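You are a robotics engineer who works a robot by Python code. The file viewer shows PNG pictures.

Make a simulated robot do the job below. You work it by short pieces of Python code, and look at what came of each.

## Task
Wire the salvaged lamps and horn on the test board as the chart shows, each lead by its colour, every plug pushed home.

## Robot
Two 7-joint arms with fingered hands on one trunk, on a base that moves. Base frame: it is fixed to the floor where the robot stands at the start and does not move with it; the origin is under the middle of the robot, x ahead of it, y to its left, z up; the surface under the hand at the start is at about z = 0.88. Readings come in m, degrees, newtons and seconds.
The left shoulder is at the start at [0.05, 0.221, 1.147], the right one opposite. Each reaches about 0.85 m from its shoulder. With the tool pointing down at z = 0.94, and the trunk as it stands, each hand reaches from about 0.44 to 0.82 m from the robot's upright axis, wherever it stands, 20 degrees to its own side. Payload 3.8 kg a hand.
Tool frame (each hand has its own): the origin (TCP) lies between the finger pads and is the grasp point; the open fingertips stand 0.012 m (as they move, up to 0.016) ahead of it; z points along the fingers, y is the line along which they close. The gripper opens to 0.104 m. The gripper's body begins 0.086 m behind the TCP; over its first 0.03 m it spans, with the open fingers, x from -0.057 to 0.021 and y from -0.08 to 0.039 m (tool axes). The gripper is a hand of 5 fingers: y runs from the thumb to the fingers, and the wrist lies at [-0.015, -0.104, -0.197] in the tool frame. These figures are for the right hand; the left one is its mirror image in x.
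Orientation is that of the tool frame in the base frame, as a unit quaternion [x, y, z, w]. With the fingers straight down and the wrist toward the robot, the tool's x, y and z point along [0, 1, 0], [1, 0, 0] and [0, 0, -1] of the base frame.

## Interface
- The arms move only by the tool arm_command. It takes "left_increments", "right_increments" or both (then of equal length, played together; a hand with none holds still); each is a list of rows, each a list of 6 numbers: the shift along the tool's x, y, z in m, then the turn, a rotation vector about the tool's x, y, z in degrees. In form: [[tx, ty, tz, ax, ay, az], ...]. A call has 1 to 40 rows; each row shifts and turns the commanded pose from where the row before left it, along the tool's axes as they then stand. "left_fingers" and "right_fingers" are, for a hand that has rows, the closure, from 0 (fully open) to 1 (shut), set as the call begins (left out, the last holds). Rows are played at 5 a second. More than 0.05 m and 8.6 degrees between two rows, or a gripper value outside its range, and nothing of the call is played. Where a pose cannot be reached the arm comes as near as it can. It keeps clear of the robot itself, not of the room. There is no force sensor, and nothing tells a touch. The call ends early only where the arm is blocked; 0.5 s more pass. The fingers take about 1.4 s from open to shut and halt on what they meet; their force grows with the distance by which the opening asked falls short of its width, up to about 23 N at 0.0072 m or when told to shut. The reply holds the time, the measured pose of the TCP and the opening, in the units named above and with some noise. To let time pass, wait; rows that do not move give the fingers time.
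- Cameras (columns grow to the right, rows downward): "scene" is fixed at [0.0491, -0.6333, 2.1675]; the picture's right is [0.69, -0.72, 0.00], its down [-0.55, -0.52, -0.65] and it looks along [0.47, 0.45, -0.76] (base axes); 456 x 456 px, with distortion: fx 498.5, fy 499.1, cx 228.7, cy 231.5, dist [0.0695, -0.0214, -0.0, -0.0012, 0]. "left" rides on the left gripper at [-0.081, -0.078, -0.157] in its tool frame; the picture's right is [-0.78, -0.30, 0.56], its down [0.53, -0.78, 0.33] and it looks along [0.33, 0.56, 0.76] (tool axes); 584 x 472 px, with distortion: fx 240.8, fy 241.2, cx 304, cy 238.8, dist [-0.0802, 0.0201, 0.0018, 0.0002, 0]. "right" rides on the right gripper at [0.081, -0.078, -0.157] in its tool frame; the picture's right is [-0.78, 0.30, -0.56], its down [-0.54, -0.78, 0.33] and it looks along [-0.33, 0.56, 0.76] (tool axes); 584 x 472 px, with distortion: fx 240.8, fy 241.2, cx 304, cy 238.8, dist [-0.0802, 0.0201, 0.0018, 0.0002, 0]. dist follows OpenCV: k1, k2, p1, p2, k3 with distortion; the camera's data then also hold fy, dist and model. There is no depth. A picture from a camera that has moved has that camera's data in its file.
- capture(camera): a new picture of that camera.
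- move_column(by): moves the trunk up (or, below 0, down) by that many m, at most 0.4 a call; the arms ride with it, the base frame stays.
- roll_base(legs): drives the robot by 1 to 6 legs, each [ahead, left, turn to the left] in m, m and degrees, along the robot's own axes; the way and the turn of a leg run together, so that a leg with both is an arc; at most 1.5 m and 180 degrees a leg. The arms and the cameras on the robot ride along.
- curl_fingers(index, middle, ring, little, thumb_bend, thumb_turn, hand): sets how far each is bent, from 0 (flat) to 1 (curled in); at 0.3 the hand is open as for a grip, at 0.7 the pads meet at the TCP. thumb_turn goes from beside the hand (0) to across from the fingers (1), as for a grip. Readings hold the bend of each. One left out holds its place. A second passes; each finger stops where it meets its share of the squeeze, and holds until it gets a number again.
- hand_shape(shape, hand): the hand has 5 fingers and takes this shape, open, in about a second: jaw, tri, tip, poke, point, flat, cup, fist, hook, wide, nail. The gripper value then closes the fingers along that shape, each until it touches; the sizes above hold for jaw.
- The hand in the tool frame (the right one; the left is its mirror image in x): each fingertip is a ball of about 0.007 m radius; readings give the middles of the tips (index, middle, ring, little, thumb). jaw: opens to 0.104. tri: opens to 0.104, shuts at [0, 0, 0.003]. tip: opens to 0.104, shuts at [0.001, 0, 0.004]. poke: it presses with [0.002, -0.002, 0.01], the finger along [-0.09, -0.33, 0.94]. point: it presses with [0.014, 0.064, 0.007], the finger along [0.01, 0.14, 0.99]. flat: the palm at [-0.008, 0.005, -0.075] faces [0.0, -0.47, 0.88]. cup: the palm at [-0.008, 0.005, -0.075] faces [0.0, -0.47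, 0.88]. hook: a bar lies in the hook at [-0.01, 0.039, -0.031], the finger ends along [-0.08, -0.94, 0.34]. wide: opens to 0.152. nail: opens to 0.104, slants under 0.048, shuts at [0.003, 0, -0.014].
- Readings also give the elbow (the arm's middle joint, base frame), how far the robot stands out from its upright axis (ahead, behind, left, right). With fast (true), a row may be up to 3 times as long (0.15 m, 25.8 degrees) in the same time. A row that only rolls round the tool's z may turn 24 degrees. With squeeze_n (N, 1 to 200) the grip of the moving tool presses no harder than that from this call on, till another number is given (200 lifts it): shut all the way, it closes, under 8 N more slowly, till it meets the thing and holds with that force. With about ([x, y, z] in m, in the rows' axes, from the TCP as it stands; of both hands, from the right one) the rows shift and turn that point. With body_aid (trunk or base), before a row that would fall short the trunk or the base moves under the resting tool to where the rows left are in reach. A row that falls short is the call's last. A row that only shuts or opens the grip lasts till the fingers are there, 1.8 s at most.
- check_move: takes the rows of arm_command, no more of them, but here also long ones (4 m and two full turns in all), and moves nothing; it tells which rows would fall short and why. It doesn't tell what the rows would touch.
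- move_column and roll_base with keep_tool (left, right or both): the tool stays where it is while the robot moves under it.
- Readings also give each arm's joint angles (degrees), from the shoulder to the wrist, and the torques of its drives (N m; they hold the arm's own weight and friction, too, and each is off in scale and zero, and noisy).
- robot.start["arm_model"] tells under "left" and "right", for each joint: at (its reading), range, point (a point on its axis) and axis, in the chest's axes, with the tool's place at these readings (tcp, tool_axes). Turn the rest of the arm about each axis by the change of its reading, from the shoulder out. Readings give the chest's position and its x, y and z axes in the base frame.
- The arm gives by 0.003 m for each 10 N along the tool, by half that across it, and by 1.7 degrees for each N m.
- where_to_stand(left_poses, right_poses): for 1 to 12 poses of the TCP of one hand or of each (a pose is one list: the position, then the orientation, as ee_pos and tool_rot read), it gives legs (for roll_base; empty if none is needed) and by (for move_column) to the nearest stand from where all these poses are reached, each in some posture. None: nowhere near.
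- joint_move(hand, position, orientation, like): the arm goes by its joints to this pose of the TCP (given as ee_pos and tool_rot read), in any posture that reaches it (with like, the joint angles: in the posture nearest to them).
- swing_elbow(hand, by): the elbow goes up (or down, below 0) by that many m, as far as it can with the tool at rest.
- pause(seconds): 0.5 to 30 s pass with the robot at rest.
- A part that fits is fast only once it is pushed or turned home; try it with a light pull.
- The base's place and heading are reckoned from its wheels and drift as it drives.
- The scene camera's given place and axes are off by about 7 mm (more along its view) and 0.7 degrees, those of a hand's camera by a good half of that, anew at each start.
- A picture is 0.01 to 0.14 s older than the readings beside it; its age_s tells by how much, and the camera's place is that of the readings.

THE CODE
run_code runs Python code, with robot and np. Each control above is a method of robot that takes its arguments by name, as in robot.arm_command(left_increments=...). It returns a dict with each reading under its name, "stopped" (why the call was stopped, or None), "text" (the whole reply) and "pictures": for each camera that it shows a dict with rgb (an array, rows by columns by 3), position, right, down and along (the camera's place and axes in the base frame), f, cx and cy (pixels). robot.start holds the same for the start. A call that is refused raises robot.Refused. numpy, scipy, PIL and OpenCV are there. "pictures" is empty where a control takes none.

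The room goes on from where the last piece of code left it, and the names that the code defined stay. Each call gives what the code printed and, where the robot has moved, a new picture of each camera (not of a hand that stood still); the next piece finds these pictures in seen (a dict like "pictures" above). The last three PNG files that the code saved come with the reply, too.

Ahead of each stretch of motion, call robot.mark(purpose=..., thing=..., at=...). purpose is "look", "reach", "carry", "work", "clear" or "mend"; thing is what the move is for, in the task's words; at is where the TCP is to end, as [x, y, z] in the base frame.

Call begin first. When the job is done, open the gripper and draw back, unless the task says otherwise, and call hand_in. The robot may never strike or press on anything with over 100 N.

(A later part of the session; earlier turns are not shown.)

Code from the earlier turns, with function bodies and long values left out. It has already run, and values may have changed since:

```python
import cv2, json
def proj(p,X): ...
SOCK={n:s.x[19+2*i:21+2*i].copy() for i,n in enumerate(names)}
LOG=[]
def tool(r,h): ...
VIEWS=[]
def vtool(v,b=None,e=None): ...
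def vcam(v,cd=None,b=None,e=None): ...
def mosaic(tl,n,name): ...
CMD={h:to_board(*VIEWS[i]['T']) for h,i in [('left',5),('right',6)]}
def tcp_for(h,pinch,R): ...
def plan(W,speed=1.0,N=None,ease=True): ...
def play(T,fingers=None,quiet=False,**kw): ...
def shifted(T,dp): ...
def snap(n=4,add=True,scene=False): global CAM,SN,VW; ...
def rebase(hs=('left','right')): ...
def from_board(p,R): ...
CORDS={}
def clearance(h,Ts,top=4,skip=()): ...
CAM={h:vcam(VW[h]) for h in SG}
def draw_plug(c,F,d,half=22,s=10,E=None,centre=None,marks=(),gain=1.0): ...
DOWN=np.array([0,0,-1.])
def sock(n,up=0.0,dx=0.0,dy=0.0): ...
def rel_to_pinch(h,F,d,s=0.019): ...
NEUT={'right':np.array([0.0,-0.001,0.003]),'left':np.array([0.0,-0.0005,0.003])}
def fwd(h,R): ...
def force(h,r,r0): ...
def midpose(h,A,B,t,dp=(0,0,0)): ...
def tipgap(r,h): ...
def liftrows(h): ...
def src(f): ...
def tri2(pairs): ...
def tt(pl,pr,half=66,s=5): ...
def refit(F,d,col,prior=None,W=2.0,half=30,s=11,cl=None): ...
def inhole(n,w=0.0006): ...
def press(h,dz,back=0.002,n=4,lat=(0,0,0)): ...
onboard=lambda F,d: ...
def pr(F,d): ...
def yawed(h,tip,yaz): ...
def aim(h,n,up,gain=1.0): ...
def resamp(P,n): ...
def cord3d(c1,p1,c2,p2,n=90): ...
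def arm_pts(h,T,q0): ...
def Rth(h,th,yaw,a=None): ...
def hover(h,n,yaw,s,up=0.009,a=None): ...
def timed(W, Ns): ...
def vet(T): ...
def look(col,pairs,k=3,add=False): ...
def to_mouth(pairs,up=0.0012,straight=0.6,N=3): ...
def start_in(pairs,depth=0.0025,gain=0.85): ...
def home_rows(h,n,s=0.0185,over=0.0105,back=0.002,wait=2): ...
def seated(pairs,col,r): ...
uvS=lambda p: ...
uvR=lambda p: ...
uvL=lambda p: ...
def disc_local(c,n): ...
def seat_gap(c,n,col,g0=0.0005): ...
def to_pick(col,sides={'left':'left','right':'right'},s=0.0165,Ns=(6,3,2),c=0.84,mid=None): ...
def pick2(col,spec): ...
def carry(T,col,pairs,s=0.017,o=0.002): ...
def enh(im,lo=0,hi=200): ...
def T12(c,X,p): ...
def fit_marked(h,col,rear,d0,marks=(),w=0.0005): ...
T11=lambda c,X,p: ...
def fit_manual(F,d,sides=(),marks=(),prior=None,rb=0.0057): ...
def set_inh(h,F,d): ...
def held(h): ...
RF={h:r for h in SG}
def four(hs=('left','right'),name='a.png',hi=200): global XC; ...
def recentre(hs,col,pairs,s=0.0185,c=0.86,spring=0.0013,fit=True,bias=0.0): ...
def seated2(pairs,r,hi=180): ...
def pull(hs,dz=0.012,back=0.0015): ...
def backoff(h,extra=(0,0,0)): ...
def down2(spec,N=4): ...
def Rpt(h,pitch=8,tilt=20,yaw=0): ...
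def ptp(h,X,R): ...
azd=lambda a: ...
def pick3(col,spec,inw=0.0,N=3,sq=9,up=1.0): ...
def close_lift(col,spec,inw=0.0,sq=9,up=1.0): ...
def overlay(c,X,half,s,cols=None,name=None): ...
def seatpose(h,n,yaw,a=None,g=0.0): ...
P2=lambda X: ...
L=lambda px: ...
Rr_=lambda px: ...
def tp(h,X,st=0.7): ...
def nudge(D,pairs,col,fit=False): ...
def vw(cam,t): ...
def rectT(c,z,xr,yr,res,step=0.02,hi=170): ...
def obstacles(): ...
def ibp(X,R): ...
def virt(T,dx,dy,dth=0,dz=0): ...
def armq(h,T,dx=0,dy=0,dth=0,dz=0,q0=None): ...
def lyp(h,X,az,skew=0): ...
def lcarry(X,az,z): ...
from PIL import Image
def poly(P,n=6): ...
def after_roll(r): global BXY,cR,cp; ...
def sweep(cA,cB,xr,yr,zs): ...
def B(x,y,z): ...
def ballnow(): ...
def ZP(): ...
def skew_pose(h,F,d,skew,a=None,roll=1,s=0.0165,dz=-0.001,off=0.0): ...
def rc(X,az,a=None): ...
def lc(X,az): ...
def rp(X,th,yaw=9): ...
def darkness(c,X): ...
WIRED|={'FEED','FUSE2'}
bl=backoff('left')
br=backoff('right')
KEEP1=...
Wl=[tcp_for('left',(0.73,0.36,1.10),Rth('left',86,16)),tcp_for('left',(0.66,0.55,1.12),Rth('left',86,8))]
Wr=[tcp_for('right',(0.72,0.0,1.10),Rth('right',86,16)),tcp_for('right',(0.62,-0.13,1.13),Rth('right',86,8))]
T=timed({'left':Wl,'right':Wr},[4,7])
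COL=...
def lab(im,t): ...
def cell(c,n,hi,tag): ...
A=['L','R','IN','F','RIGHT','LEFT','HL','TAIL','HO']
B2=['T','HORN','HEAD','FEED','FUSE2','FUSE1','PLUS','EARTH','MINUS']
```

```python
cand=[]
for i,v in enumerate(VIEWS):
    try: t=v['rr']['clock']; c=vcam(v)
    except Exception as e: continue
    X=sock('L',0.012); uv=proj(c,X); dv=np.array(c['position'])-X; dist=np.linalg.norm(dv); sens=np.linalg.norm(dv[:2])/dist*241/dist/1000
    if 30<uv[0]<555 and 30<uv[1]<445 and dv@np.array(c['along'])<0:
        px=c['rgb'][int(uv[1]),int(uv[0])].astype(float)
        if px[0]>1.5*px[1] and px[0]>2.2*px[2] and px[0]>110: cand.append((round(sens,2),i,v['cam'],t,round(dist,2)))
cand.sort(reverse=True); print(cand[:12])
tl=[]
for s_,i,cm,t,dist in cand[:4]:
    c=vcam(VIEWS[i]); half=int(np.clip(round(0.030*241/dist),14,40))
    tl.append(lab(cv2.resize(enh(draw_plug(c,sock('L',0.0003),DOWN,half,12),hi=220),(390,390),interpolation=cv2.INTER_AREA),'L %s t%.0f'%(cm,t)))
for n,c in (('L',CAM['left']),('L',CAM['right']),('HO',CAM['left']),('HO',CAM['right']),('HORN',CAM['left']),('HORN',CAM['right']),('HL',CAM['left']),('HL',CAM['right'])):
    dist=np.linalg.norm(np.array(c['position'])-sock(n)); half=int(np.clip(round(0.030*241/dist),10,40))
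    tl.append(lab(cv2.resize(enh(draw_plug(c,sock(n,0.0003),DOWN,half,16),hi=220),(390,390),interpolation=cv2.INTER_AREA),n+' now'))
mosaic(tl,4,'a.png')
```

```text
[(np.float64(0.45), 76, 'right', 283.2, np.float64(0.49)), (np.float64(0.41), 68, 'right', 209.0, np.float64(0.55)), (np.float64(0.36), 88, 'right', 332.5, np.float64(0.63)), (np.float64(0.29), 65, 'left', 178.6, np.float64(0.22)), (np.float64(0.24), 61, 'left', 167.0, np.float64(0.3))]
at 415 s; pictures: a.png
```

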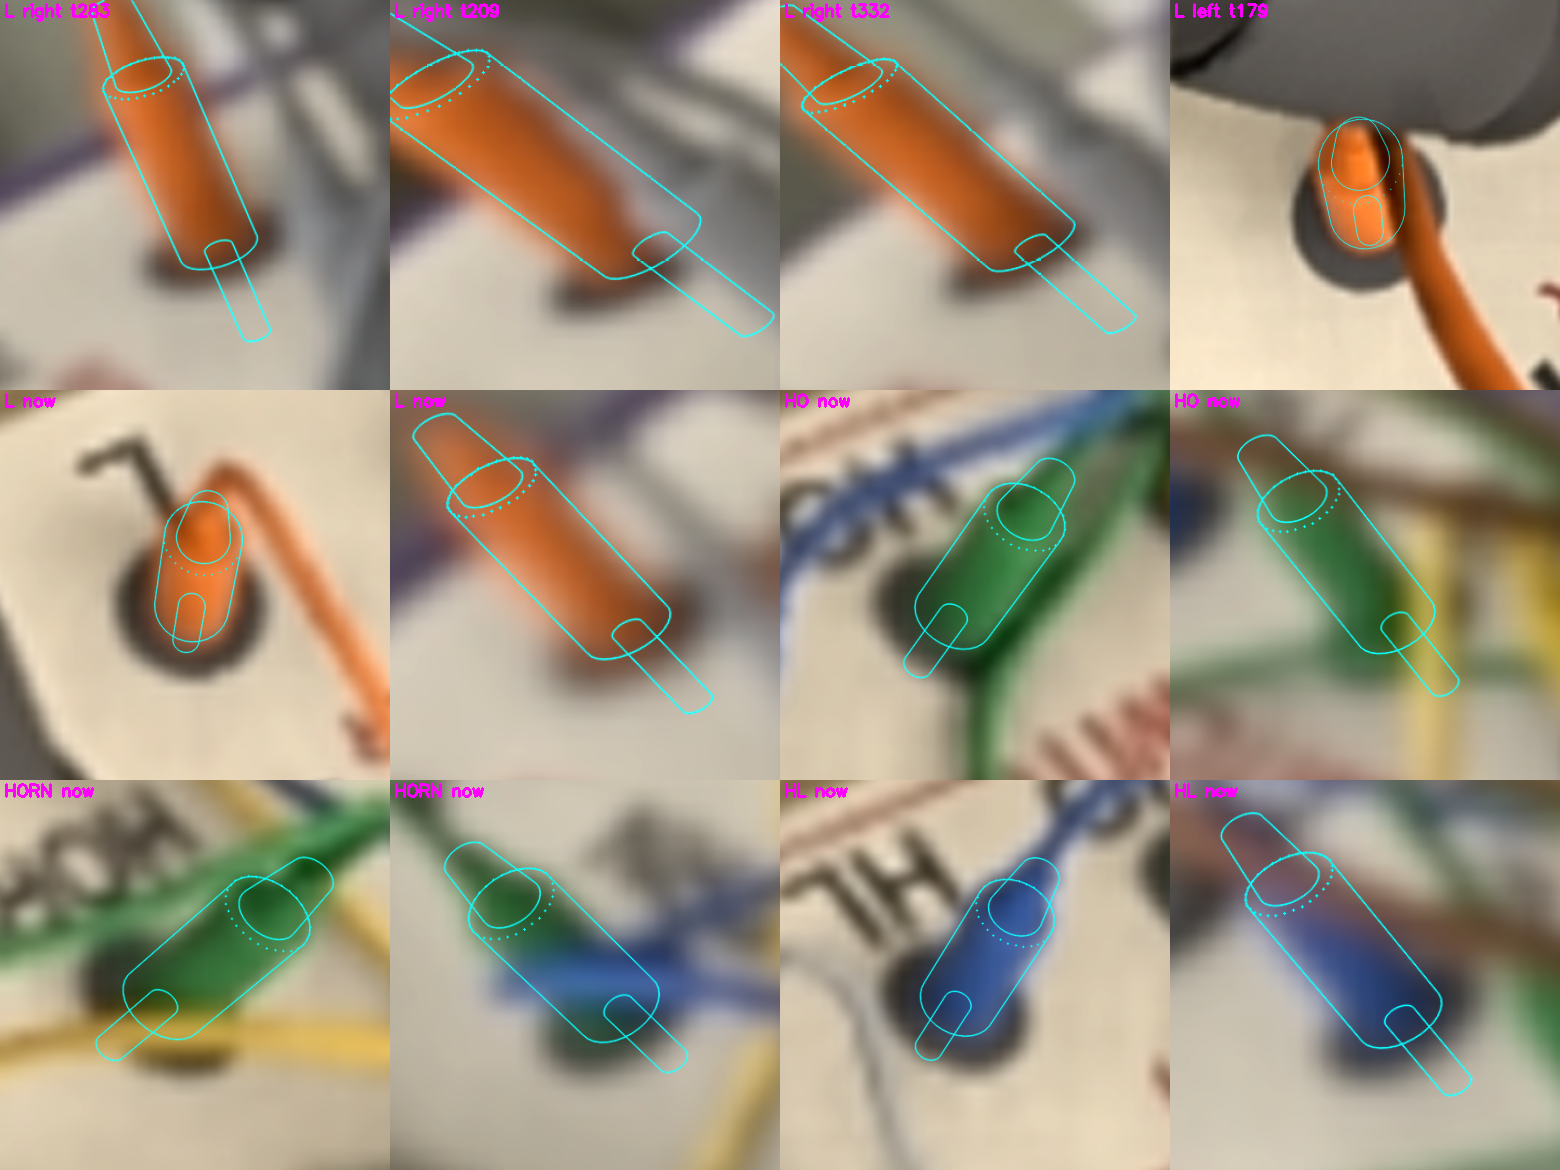

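```python
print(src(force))
idx=[i for i,r in enumerate(LOG) if 'left_ee_pos' in r and np.linalg.norm(np.array(r['left_ee_pos'])-sock('L',0.025))<0.03]
r0=LOG[idx[0]]
for i in idx:
    r=LOG[i]; p,R=tool(r,'left'); P=p+R@NEUT['left']
    print(i,r['clock'],'pinch-L mm',((P-sock('L'))*1e3).round(1),'tips',tipgap(r,'left'),np.round(np.array(r['left_fingertips'])[[0,4]]*1e3,1).tolist(),'F',force('left',r,r0)[0])
```

```text
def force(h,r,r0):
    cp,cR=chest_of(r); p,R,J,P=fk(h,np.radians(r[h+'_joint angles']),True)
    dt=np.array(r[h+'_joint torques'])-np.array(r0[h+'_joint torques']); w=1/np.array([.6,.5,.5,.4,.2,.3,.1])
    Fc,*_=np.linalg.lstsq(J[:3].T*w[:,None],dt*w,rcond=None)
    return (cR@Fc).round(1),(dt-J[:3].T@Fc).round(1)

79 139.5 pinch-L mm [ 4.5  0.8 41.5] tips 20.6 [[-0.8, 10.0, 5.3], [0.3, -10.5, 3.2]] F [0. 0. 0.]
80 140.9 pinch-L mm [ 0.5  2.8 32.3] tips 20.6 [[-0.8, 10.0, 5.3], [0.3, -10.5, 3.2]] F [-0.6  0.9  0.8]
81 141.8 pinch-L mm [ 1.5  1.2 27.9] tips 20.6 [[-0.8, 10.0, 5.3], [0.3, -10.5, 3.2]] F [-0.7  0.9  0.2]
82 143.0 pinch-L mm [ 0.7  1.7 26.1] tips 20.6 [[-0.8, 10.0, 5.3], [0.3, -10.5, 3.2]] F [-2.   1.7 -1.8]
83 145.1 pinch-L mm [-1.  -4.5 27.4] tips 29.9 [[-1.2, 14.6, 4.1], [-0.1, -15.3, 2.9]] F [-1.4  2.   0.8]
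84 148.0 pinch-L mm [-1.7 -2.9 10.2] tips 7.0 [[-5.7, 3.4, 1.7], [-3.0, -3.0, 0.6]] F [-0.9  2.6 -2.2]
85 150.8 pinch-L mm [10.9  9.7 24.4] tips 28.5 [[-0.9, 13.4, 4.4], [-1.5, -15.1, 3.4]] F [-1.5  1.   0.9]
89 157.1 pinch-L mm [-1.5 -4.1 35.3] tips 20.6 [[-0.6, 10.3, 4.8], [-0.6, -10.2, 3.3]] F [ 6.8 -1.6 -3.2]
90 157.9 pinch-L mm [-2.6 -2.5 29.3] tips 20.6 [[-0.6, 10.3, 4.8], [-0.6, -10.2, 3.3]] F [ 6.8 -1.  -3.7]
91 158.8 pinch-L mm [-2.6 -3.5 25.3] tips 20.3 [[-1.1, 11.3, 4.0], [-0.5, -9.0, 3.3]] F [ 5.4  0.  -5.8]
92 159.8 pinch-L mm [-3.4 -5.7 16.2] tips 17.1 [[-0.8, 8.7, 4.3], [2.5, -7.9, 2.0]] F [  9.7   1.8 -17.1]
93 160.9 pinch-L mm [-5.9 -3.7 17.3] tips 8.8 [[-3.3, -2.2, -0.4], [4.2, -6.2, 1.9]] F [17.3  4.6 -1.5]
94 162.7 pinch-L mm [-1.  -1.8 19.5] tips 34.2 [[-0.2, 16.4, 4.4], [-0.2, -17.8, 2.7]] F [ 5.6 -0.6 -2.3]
at 415 s; pictures: none, as the robot has not moved
```

```python
PAIR={'left':'L'}; sk2=['cord '+c for c in CORDS]
for yaw in (5,12,20): print(yaw,clearance('left',tcp_for('left',sock('L',0.0165),Rth('left',90,yaw)),4,sk2))
R=Rth('left',90,12); f=fwd('left',R); rebase(['left'])
G=(sock('L',0.0185)-R@NEUT['left']-f*0.0007,R); Pre=shifted(G,-f*0.012+[0,0,0.003])
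T=timed({'left':[shifted(G,-f*0.055+[0,0,0.075]),shifted(G,-f*0.03+[0,0,0.015]),Pre]},[5,3,3])
ok=vet(T); q=np.radians(LOG[-1]['left_joint angles'])
for i in (3,6,9,11): P,q=arm_pts('left',T['left'][i],q)
print(np.degrees(q).round(),P[3].round(2))
if ok:
    robot.mark(purpose='reach',thing='orange plug in L, for its pull check',at=[float(x) for x in from_board(*G)[0]])
    r=play(T,{'left':0.85}); snap(n=6,add=False); print(tipgap(r,'left')); rel_to_pinch('left',sock('L'),DOWN,0.0185)
    mosaic([enh(draw_plug(CAM[c_],sock('L'),DOWN,hf,s_),hi=220) for c_,hf,s_ in (('left',40,8),('right',20,16))],2,'a.png')
```

```text
5 [(-2, 'plug L', 'thumb'), (10, 'board', 'index'), (29, 'plug R', 'thumb'), (31, 'tray', 'index')]
12 [(-2, 'plug L', 'thumb'), (10, 'board', 'index'), (31, 'tray', 'index'), (32, 'plug R', 'thumb')]
20 [(-2, 'plug L', 'thumb'), (10, 'board', 'index'), (31, 'tray', 'index'), (35, 'plug R', 'thumb')]
left max step 0.035 1.2 [(4, 'plug L', 'thumb', 9), (14, 'board', 'index', 9), (15, 'cord orange', 'thumb', 9), (34, 'tray', 'index', 9)]
hands (0.664, 0, 'index', 'index')
in reach
[ 99.  71. -79.  70. 133. -66.  -8.] [0.32 0.63 1.05]
t 418.1 stopped None chest [0.1674, 0.1428, 1.063]
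right pos [ 0.6214 -0.1314  1.1343] err mm [-1.   1.4  0.4] deg 0.19 open 0.0992 q [128, 80, -78, 98, -60, 77, -148] elbow [0.28, -0.36, 1.09] tips [0.0004, 0.0581, 0.0019] [0.0001, -0.059, 0.0021]
left pos [0.7208 0.5193 0.9365] err mm [ 1.8 -1.4  0.7] deg 0.18 open 0.0154 q [102, 71, -83, 70, 134, -66, -8] elbow [0.32, 0.63, 1.05] tips [-0.0008, 0.0148, 0.0039] [-0.0007, -0.0157, 0.003]
right sockets ['FEED', 'FUSE2', 'PLUS', 'MINUS'] e [-1.5 -0.4  0. ] [-0.07  0.13  0.04] rms 0.14 | true-cmd [-2.1  0.8  0.4] [ 0.12  0.14 -0.1 ]
left sockets ['FEED'] e [-0.8 -0.1  0. ] [-0.01  0.01 -0.1 ] rms 0.01 | true-cmd [ 1.1 -1.7  1.2] [ 0.08 -0.12 -0.21]
30.5
   plug rel. to pads mm: along 4.2 y -1.4 outward 11.2
at 418 s; pictures: scene, left, a.png
```

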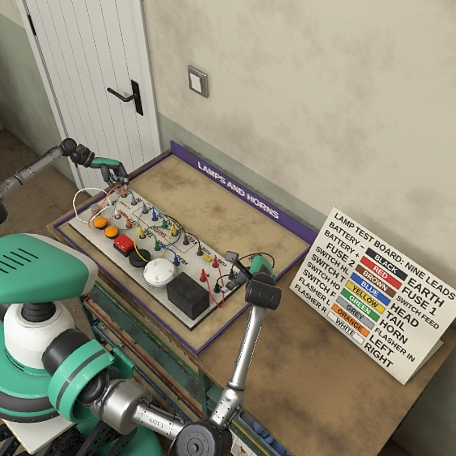

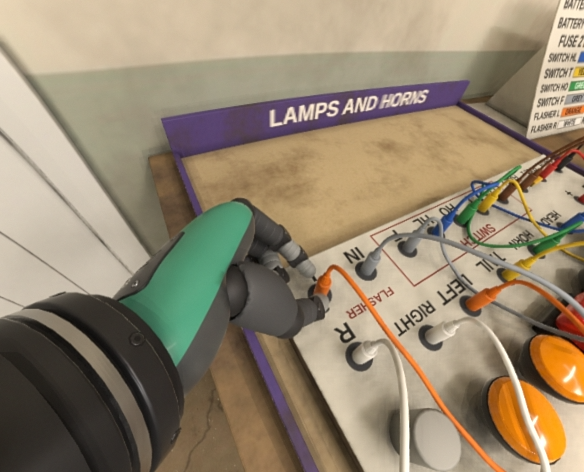

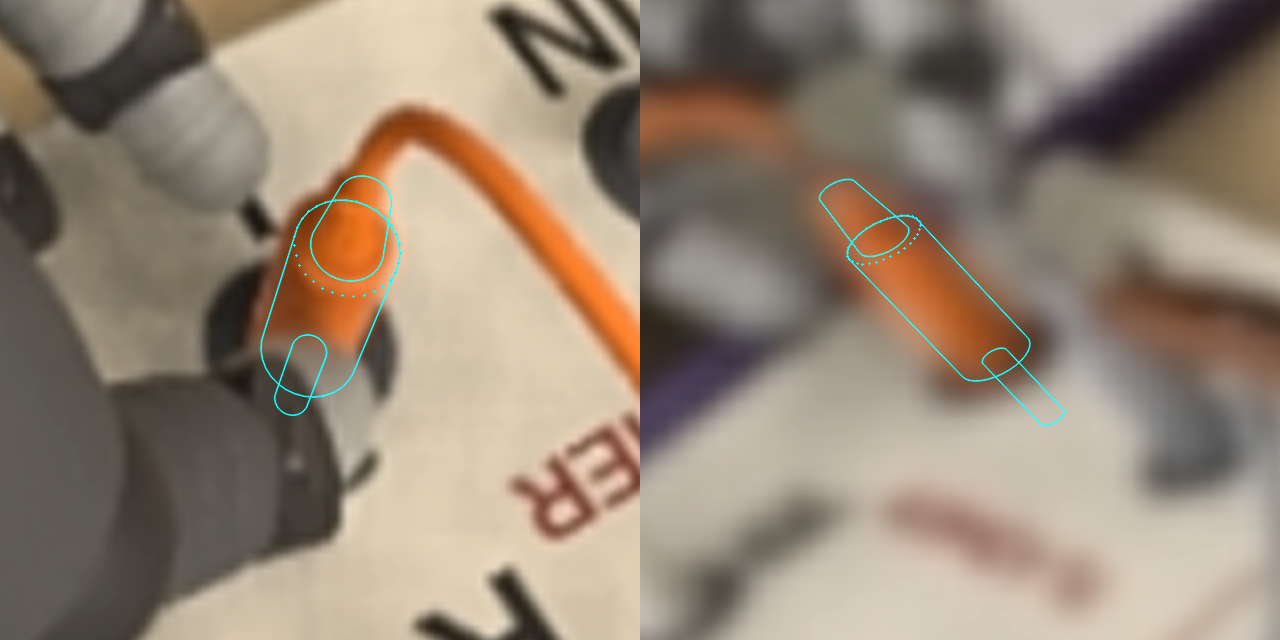

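```python
def local_off():
    o=[]
    for n in ('L','IN','R','RIGHT'):
        z=disc_local(CAM['left'],n)
        if z is not None: print('   ',n,((z[0]-SOCK[n])*1e3).round(1),round(z[1]*1e3,1),z[2]); o.append(z[0]-SOCK[n])
    return np.r_[np.median(o,axis=0),0]
dl=local_off()
h='left'; p,R=vtool(VW[h]); X=sock('L',0.0185)+dl-(p+R@NEUT[h])-fwd(h,R)*0.0006
G=shifted(CMD[h],X); r=play({h:[CMD[h],midpose(h,CMD[h],G,0.45),midpose(h,CMD[h],G,0.85),G]},{h:0.87},quiet=True)
snap(n=6,add=False); dl=local_off(); rel_to_pinch(h,sock('L')+dl,DOWN,0.0185); print(tipgap(r,h)); RF[h]=r
F,d,t=refit(sock('L')+dl,DOWN,'orange',lambda F,d:np.r_[(F-sock('L')-dl)[:2]/0.0003,d[:2]/0.02],cl=[CAM['left']]); rel_to_pinch(h,F,d,0.0185)
mosaic([enh(draw_plug(CAM['left'],sock('L')+dl,DOWN,30,11),hi=230),enh(t[0],hi=230)],2,'a.png')
```

```text
L [1.3 0.3] 11.1 26
    IN [0.7 0.5] 11.1 51
    R [1.  0.9] 11.1 50
    RIGHT [0.8 0.8] 11.1 50
right sockets ['FEED', 'FUSE2', 'PLUS', 'MINUS'] e [-1.6 -0.4  0.1] [-0.07  0.12  0.04] rms 0.13 | true-cmd [-2.1  0.7  0.4] [ 0.12  0.13 -0.1 ]
left sockets ['FEED', 'LEFT'] e [-2.5 -0.3  0.4] [0.05 0.05 0.1 ] rms 0.02 | true-cmd [ 0.1 -1.   1.3] [ 0.23 -0.13  0.04]
    L [0.2 0.3] 11.0 18
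    IN [-0.1  0.2] 11.1 51
    R [-0.3  0.4] 11.1 49
    RIGHT [-0.2  0.1] 11.1 51
   plug rel. to pads mm: along 0.1 y 0.2 outward 1.8
30.4
orange face [0.7156 0.5069 0.9125] tip [0.7155 0.507  0.899 ] tilt 0.6 az 94 [37] [0.29 0.29 1.08 0.65 0.77] 0.35
   plug rel. to pads mm: along -0.3 y 0.4 outward 1.7
at 419 s; pictures: scene, left, a.png
```

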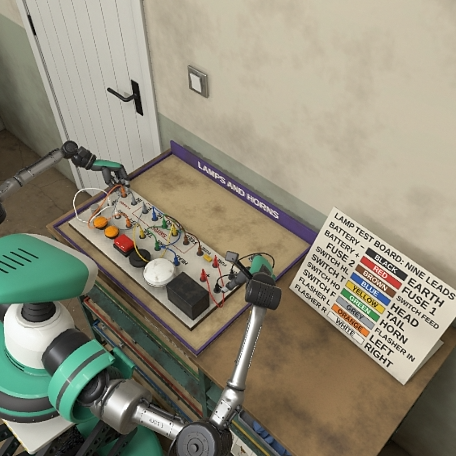

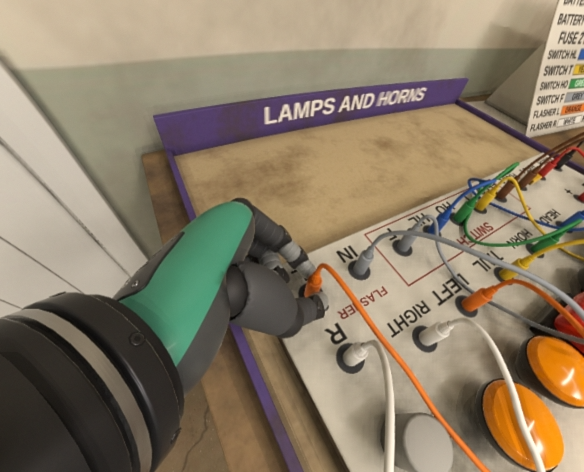

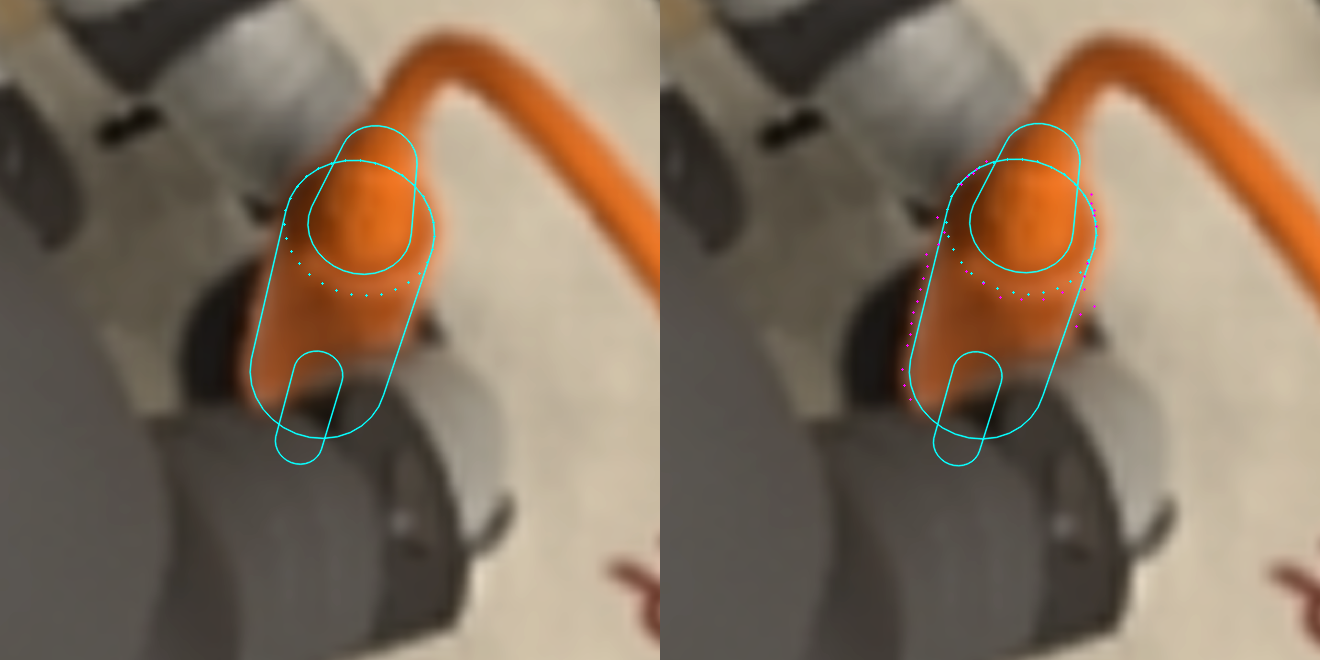

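```python
h='left'; P0=CMD[h]; f=fwd(h,P0[1]); P1=shifted(P0,f*0.0013); E_=shifted(P1,-f*0.0008+[0,0,-0.009])
robot.mark(purpose='work',thing='orange plug in L, press and light pull',at=[float(x) for x in from_board(*P1)[0]])
r=play({h:[P0,P1,P1,P1,P1]+[midpose(h,P1,E_,t) for t in (0.33,0.66,1.0)]},{h:1.0},squeeze_n=20,quiet=True)
snap(add=False); print('pressed',tipgap(r,h),force(h,r,RF[h])[0]); rel_to_pinch(h,sock('L'),DOWN,0.0185); t1=enh(draw_plug(CAM['left'],sock('L'),DOWN,30,11),hi=230)
if tipgap(r,h)>18:
    r=pull([h],0.0125,0.0008); snap(n=6,add=False); print('pulled',tipgap(r,h),force(h,r,RF[h])[0]); dl=local_off(); rel_to_pinch(h,sock('L')+dl,DOWN,0.0185)
    mosaic([t1,enh(draw_plug(CAM['left'],sock('L')+dl,DOWN,30,11),hi=230)],2,'a.png')
```

```text
right sockets ['FEED', 'FUSE2', 'PLUS', 'MINUS'] e [-1.6 -0.2  0. ] [-0.05  0.13  0.04] rms 0.14 | true-cmd [-3.  -0.2 -0.3] [ 0.29  0.12 -0.11]
left sockets ['FEED', 'LEFT', 'TAIL'] e [-1.7  0.1  0.6] [0.01 0.05 0.04] rms 0.04 | true-cmd [ 0.3 -2.2  8.2] [-0.02 -0.36  0.02]
pressed 20.6 [ 0.2  0.3 -7.7]
   plug rel. to pads mm: along -2.0 y -0.0 outward 0.3
right sockets ['FEED', 'FUSE2', 'PLUS', 'MINUS'] e [-2.  -0.6 -0.2] [-0.15  0.14  0.03] rms 0.13 | true-cmd [-1.3  1.3  0.6] [ 0.08  0.19 -0.08]
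left sockets ['FEED', 'TAIL'] e [-3.4  0.7  0.5] [0.08 0.1  0.37] rms 0.06 | true-cmd [-0.8 -0.9 -1. ] [0.3  0.15 0.26]
pulled 20.7 [0.5 1.3 9.4]
    L [-4.7  5.2] 12.4 14
    IN [-1.   0.6] 11.1 51
    R [-1.6  0.6] 11.1 49
    RIGHT [-1.2  0.1] 11.2 51
   plug rel. to pads mm: along 1.4 y -0.2 outward 0.3
at 422 s; pictures: scene, left, a.png
```

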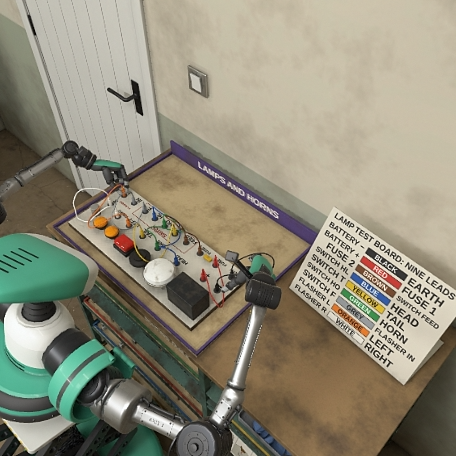

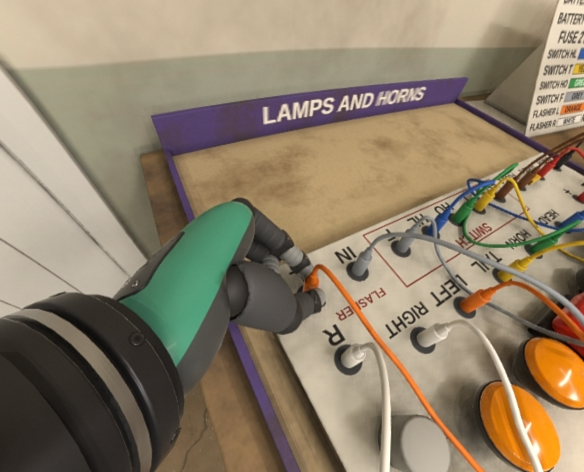

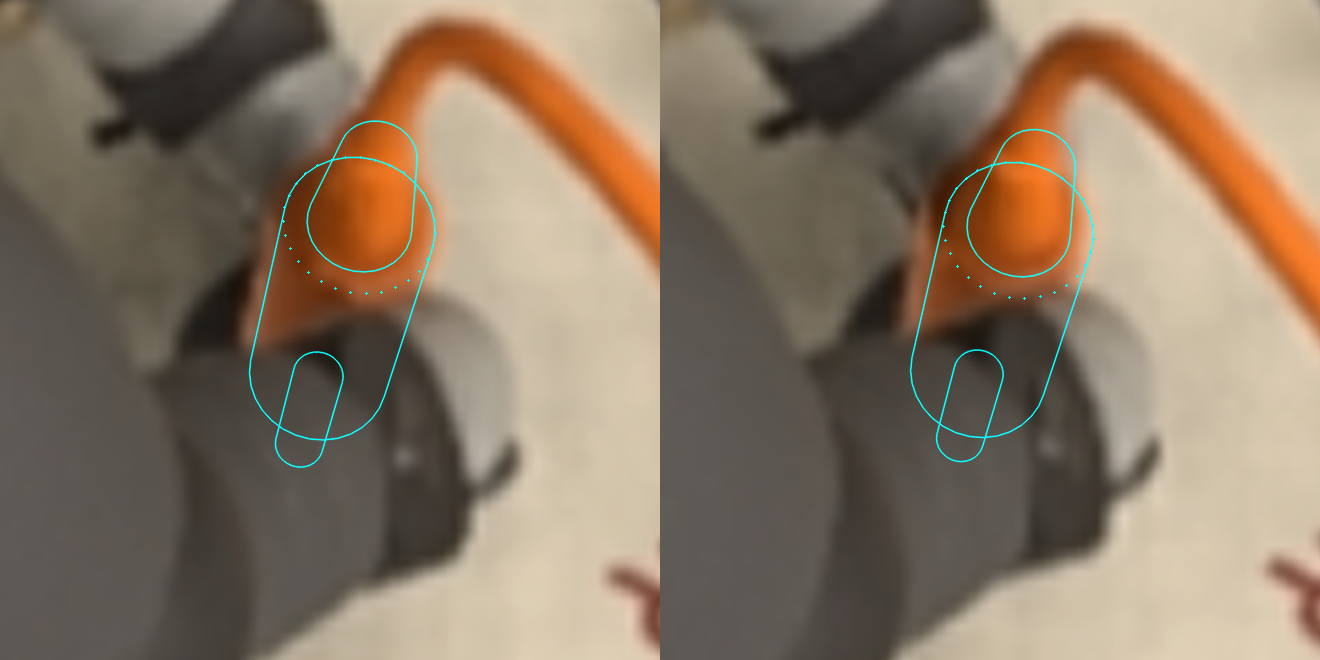

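```python
h='left'; P=CMD[h]; f=fwd(h,P[1]); P1=shifted(P,[0,0,-0.003])
robot.mark(purpose='clear',thing='finished test board',at=[0.66,0.58,1.12])
r=play({h:[P,P1,P1,P1,shifted(P1,-f*0.01+[0,0,0.004]),shifted(P1,-f*0.028+[0,0,0.018]),shifted(P1,-f*0.048+[0,0,0.05]),shifted(P1,-f*0.062+[0,0,0.09])]},{h:0.85},quiet=True)
T=plan({h:[tcp_for(h,(0.66,0.58,1.12),Rth(h,86,8))]},N=5); r=play(T,{h:0.0})
snap(n=8,add=False,scene=True)
Image.fromarray(SN['scene']['rgb'].astype(np.uint8)).crop((50,130,330,370)).resize((1260,1080),Image.LANCZOS).save('s.png')
Image.fromarray(SN['left']['rgb'].astype(np.uint8)).crop((270,130,584,450)).resize((1099,1120),Image.LANCZOS).save('l.png')
mosaic([cell(CAM[c_],n,230,c_[0]) for n in ('L','LEFT','R','RIGHT','IN','F') for c_ in ('left','right')],6,'a.png')
```

```text
t 425.1 stopped None chest [0.164, 0.1434, 1.0675]
right pos [ 0.6225 -0.132   1.132 ] err mm [ 0.1  0.8 -1.9] deg 0.25 open 0.0992 q [128, 81, -78, 99, -60, 76, -149] elbow [0.28, -0.36, 1.09] tips [0.0004, 0.0581, 0.0019] [0.0001, -0.059, 0.0021]
left pos [0.6646 0.5819 1.1241] err mm [ 2.2 -0.9  0.2] deg 0.18 open 0.0985 q [125, 72, -78, 62, 122, -89, 5] elbow [0.31, 0.63, 1.1] tips [-0.0007, 0.0578, 0.0019] [-0.0005, -0.0602, 0.0008]
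right sockets ['FEED', 'FUSE2', 'EARTH', 'PLUS', 'MINUS'] e [-1.3 -0.7  0.9] [-0.08  0.1   0.04] rms 0.17 | true-cmd [-2.   0.3 -0.3] [ 0.18  0.19 -0.03]
left sockets ['HO', 'FUSE2', 'EARTH', 'PLUS'] e [-1.2 -0.3 -0.3] [0.02 0.13 0.06] rms 0.05 | true-cmd [ 1.3 -1.1  0.9] [ 0.02 -0.04  0.05]
at 425 s; pictures: scene, left, s.png, l.png, a.png
```

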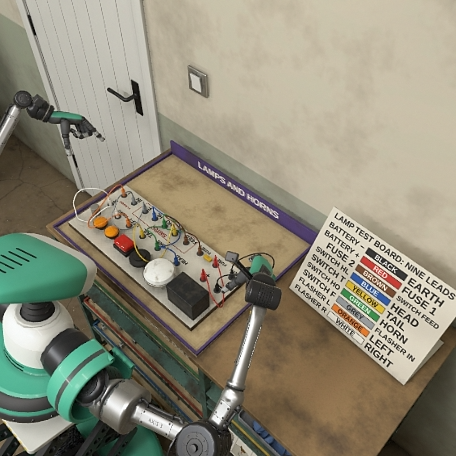

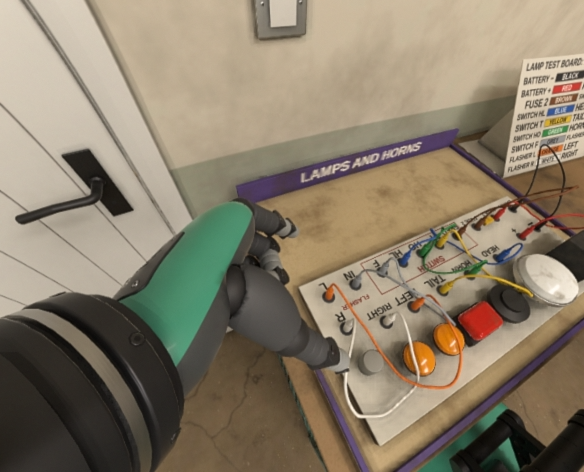

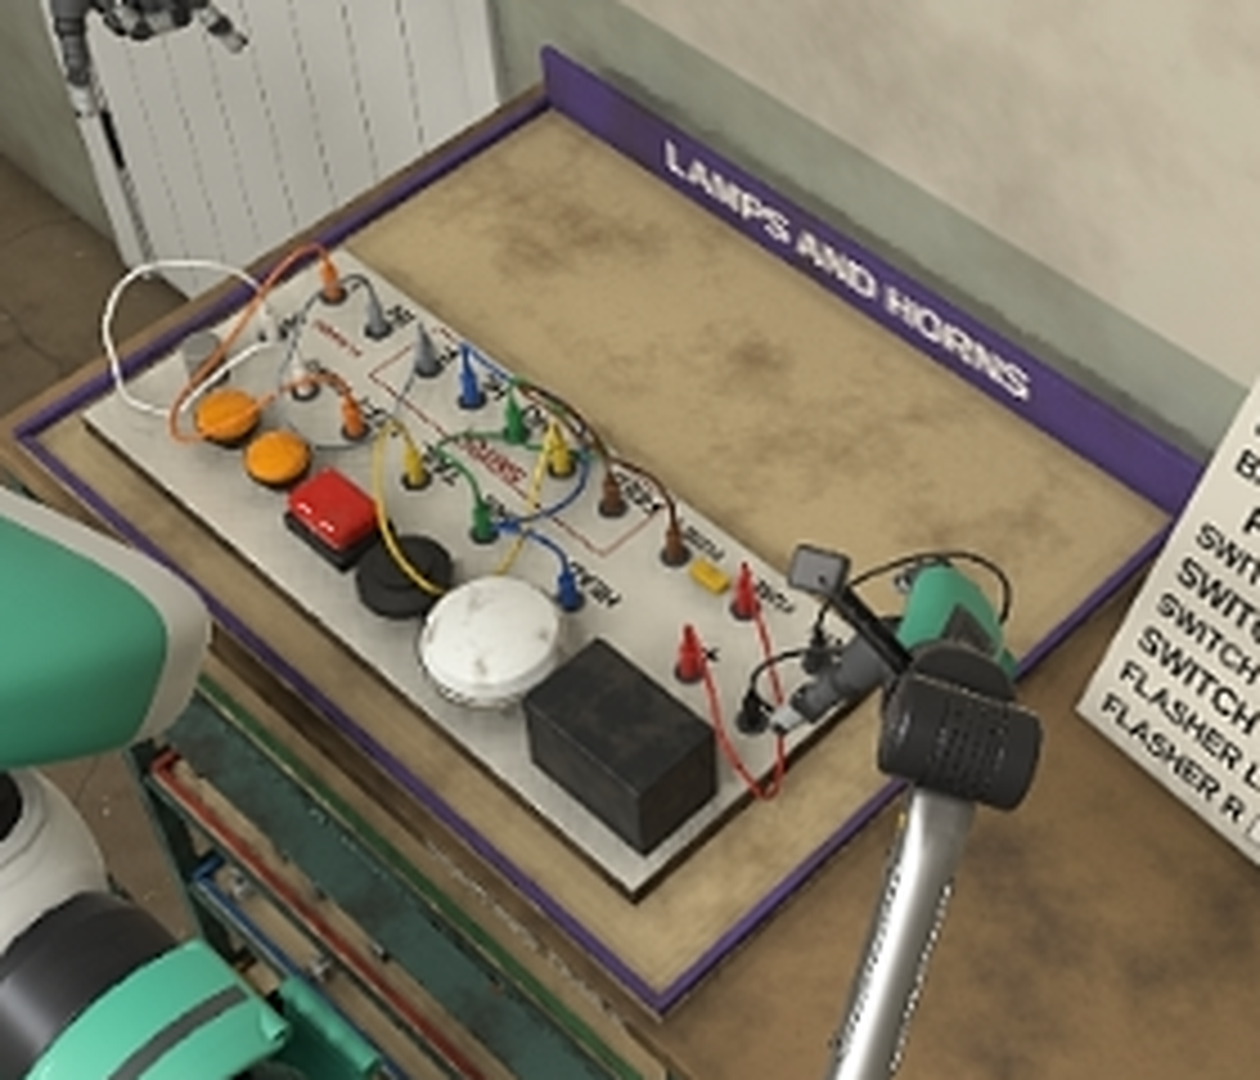

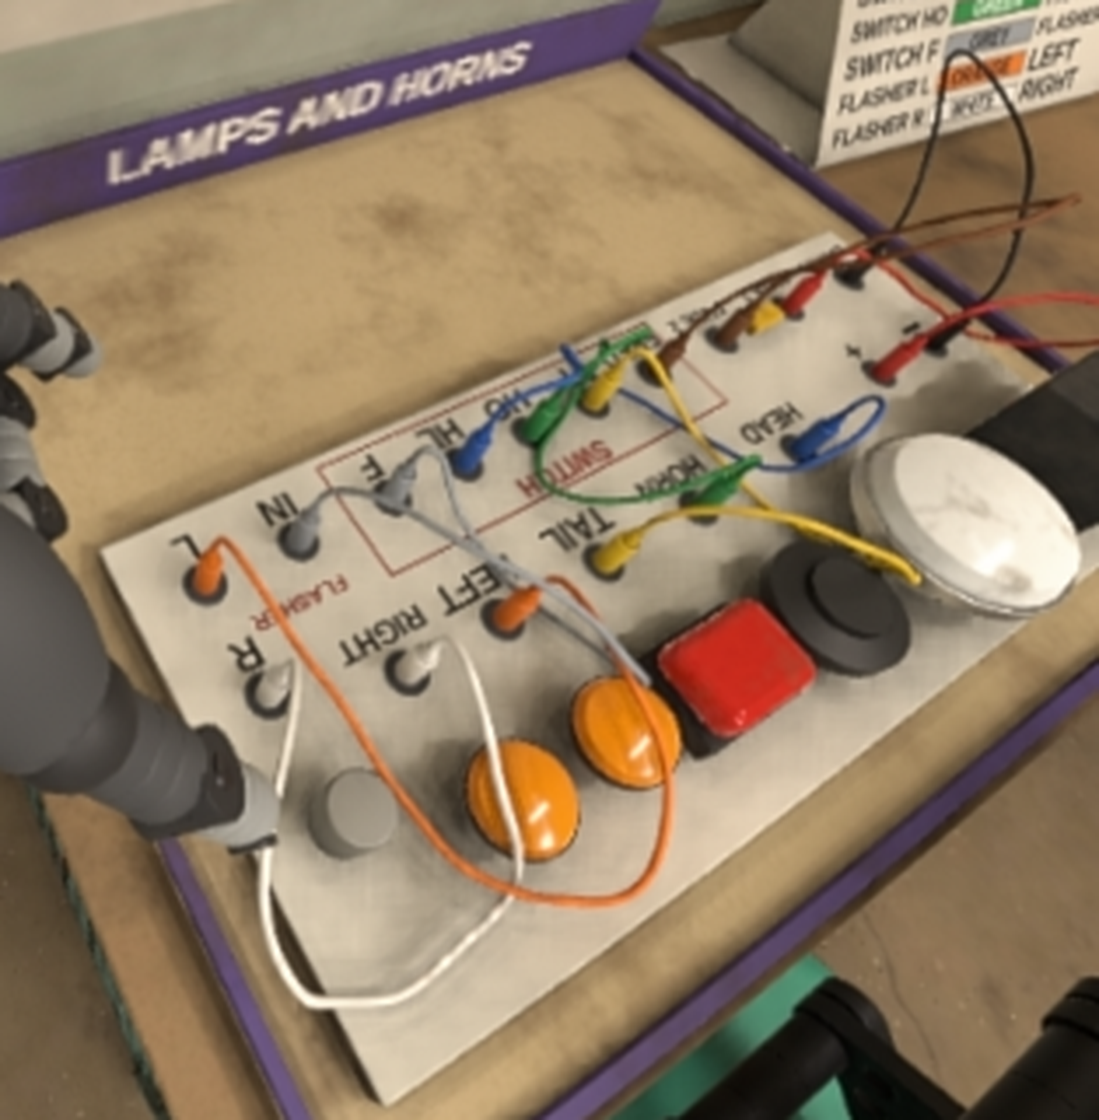

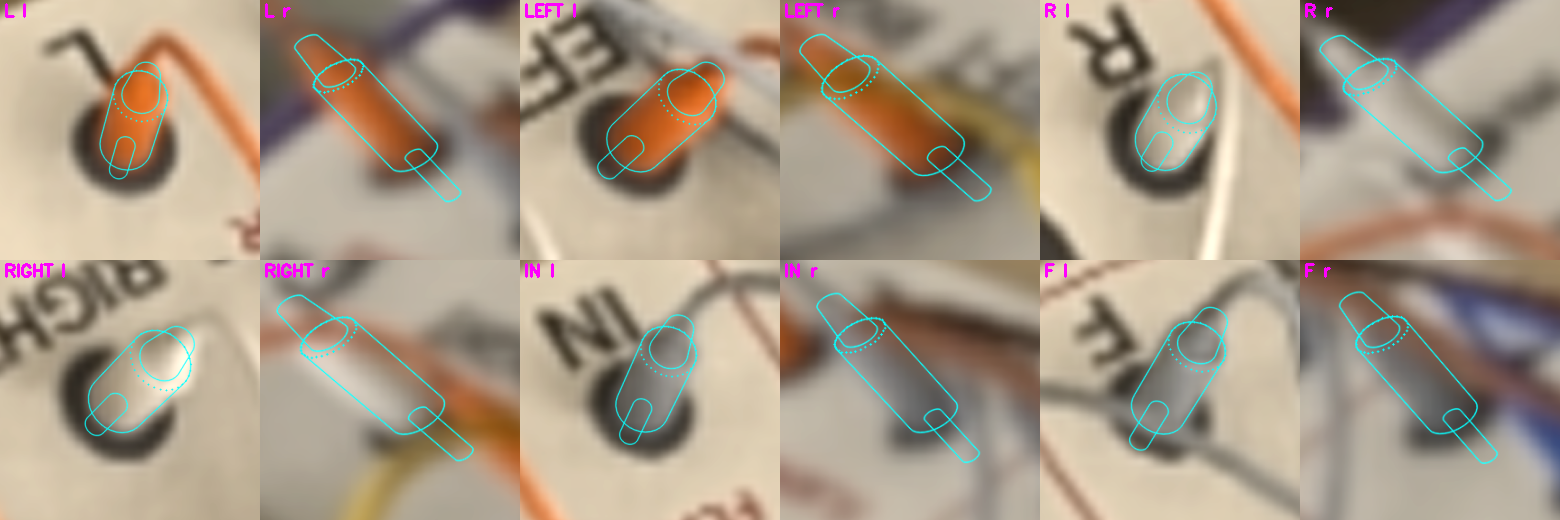

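Request:
hand_in()

```text
Handed in.
```

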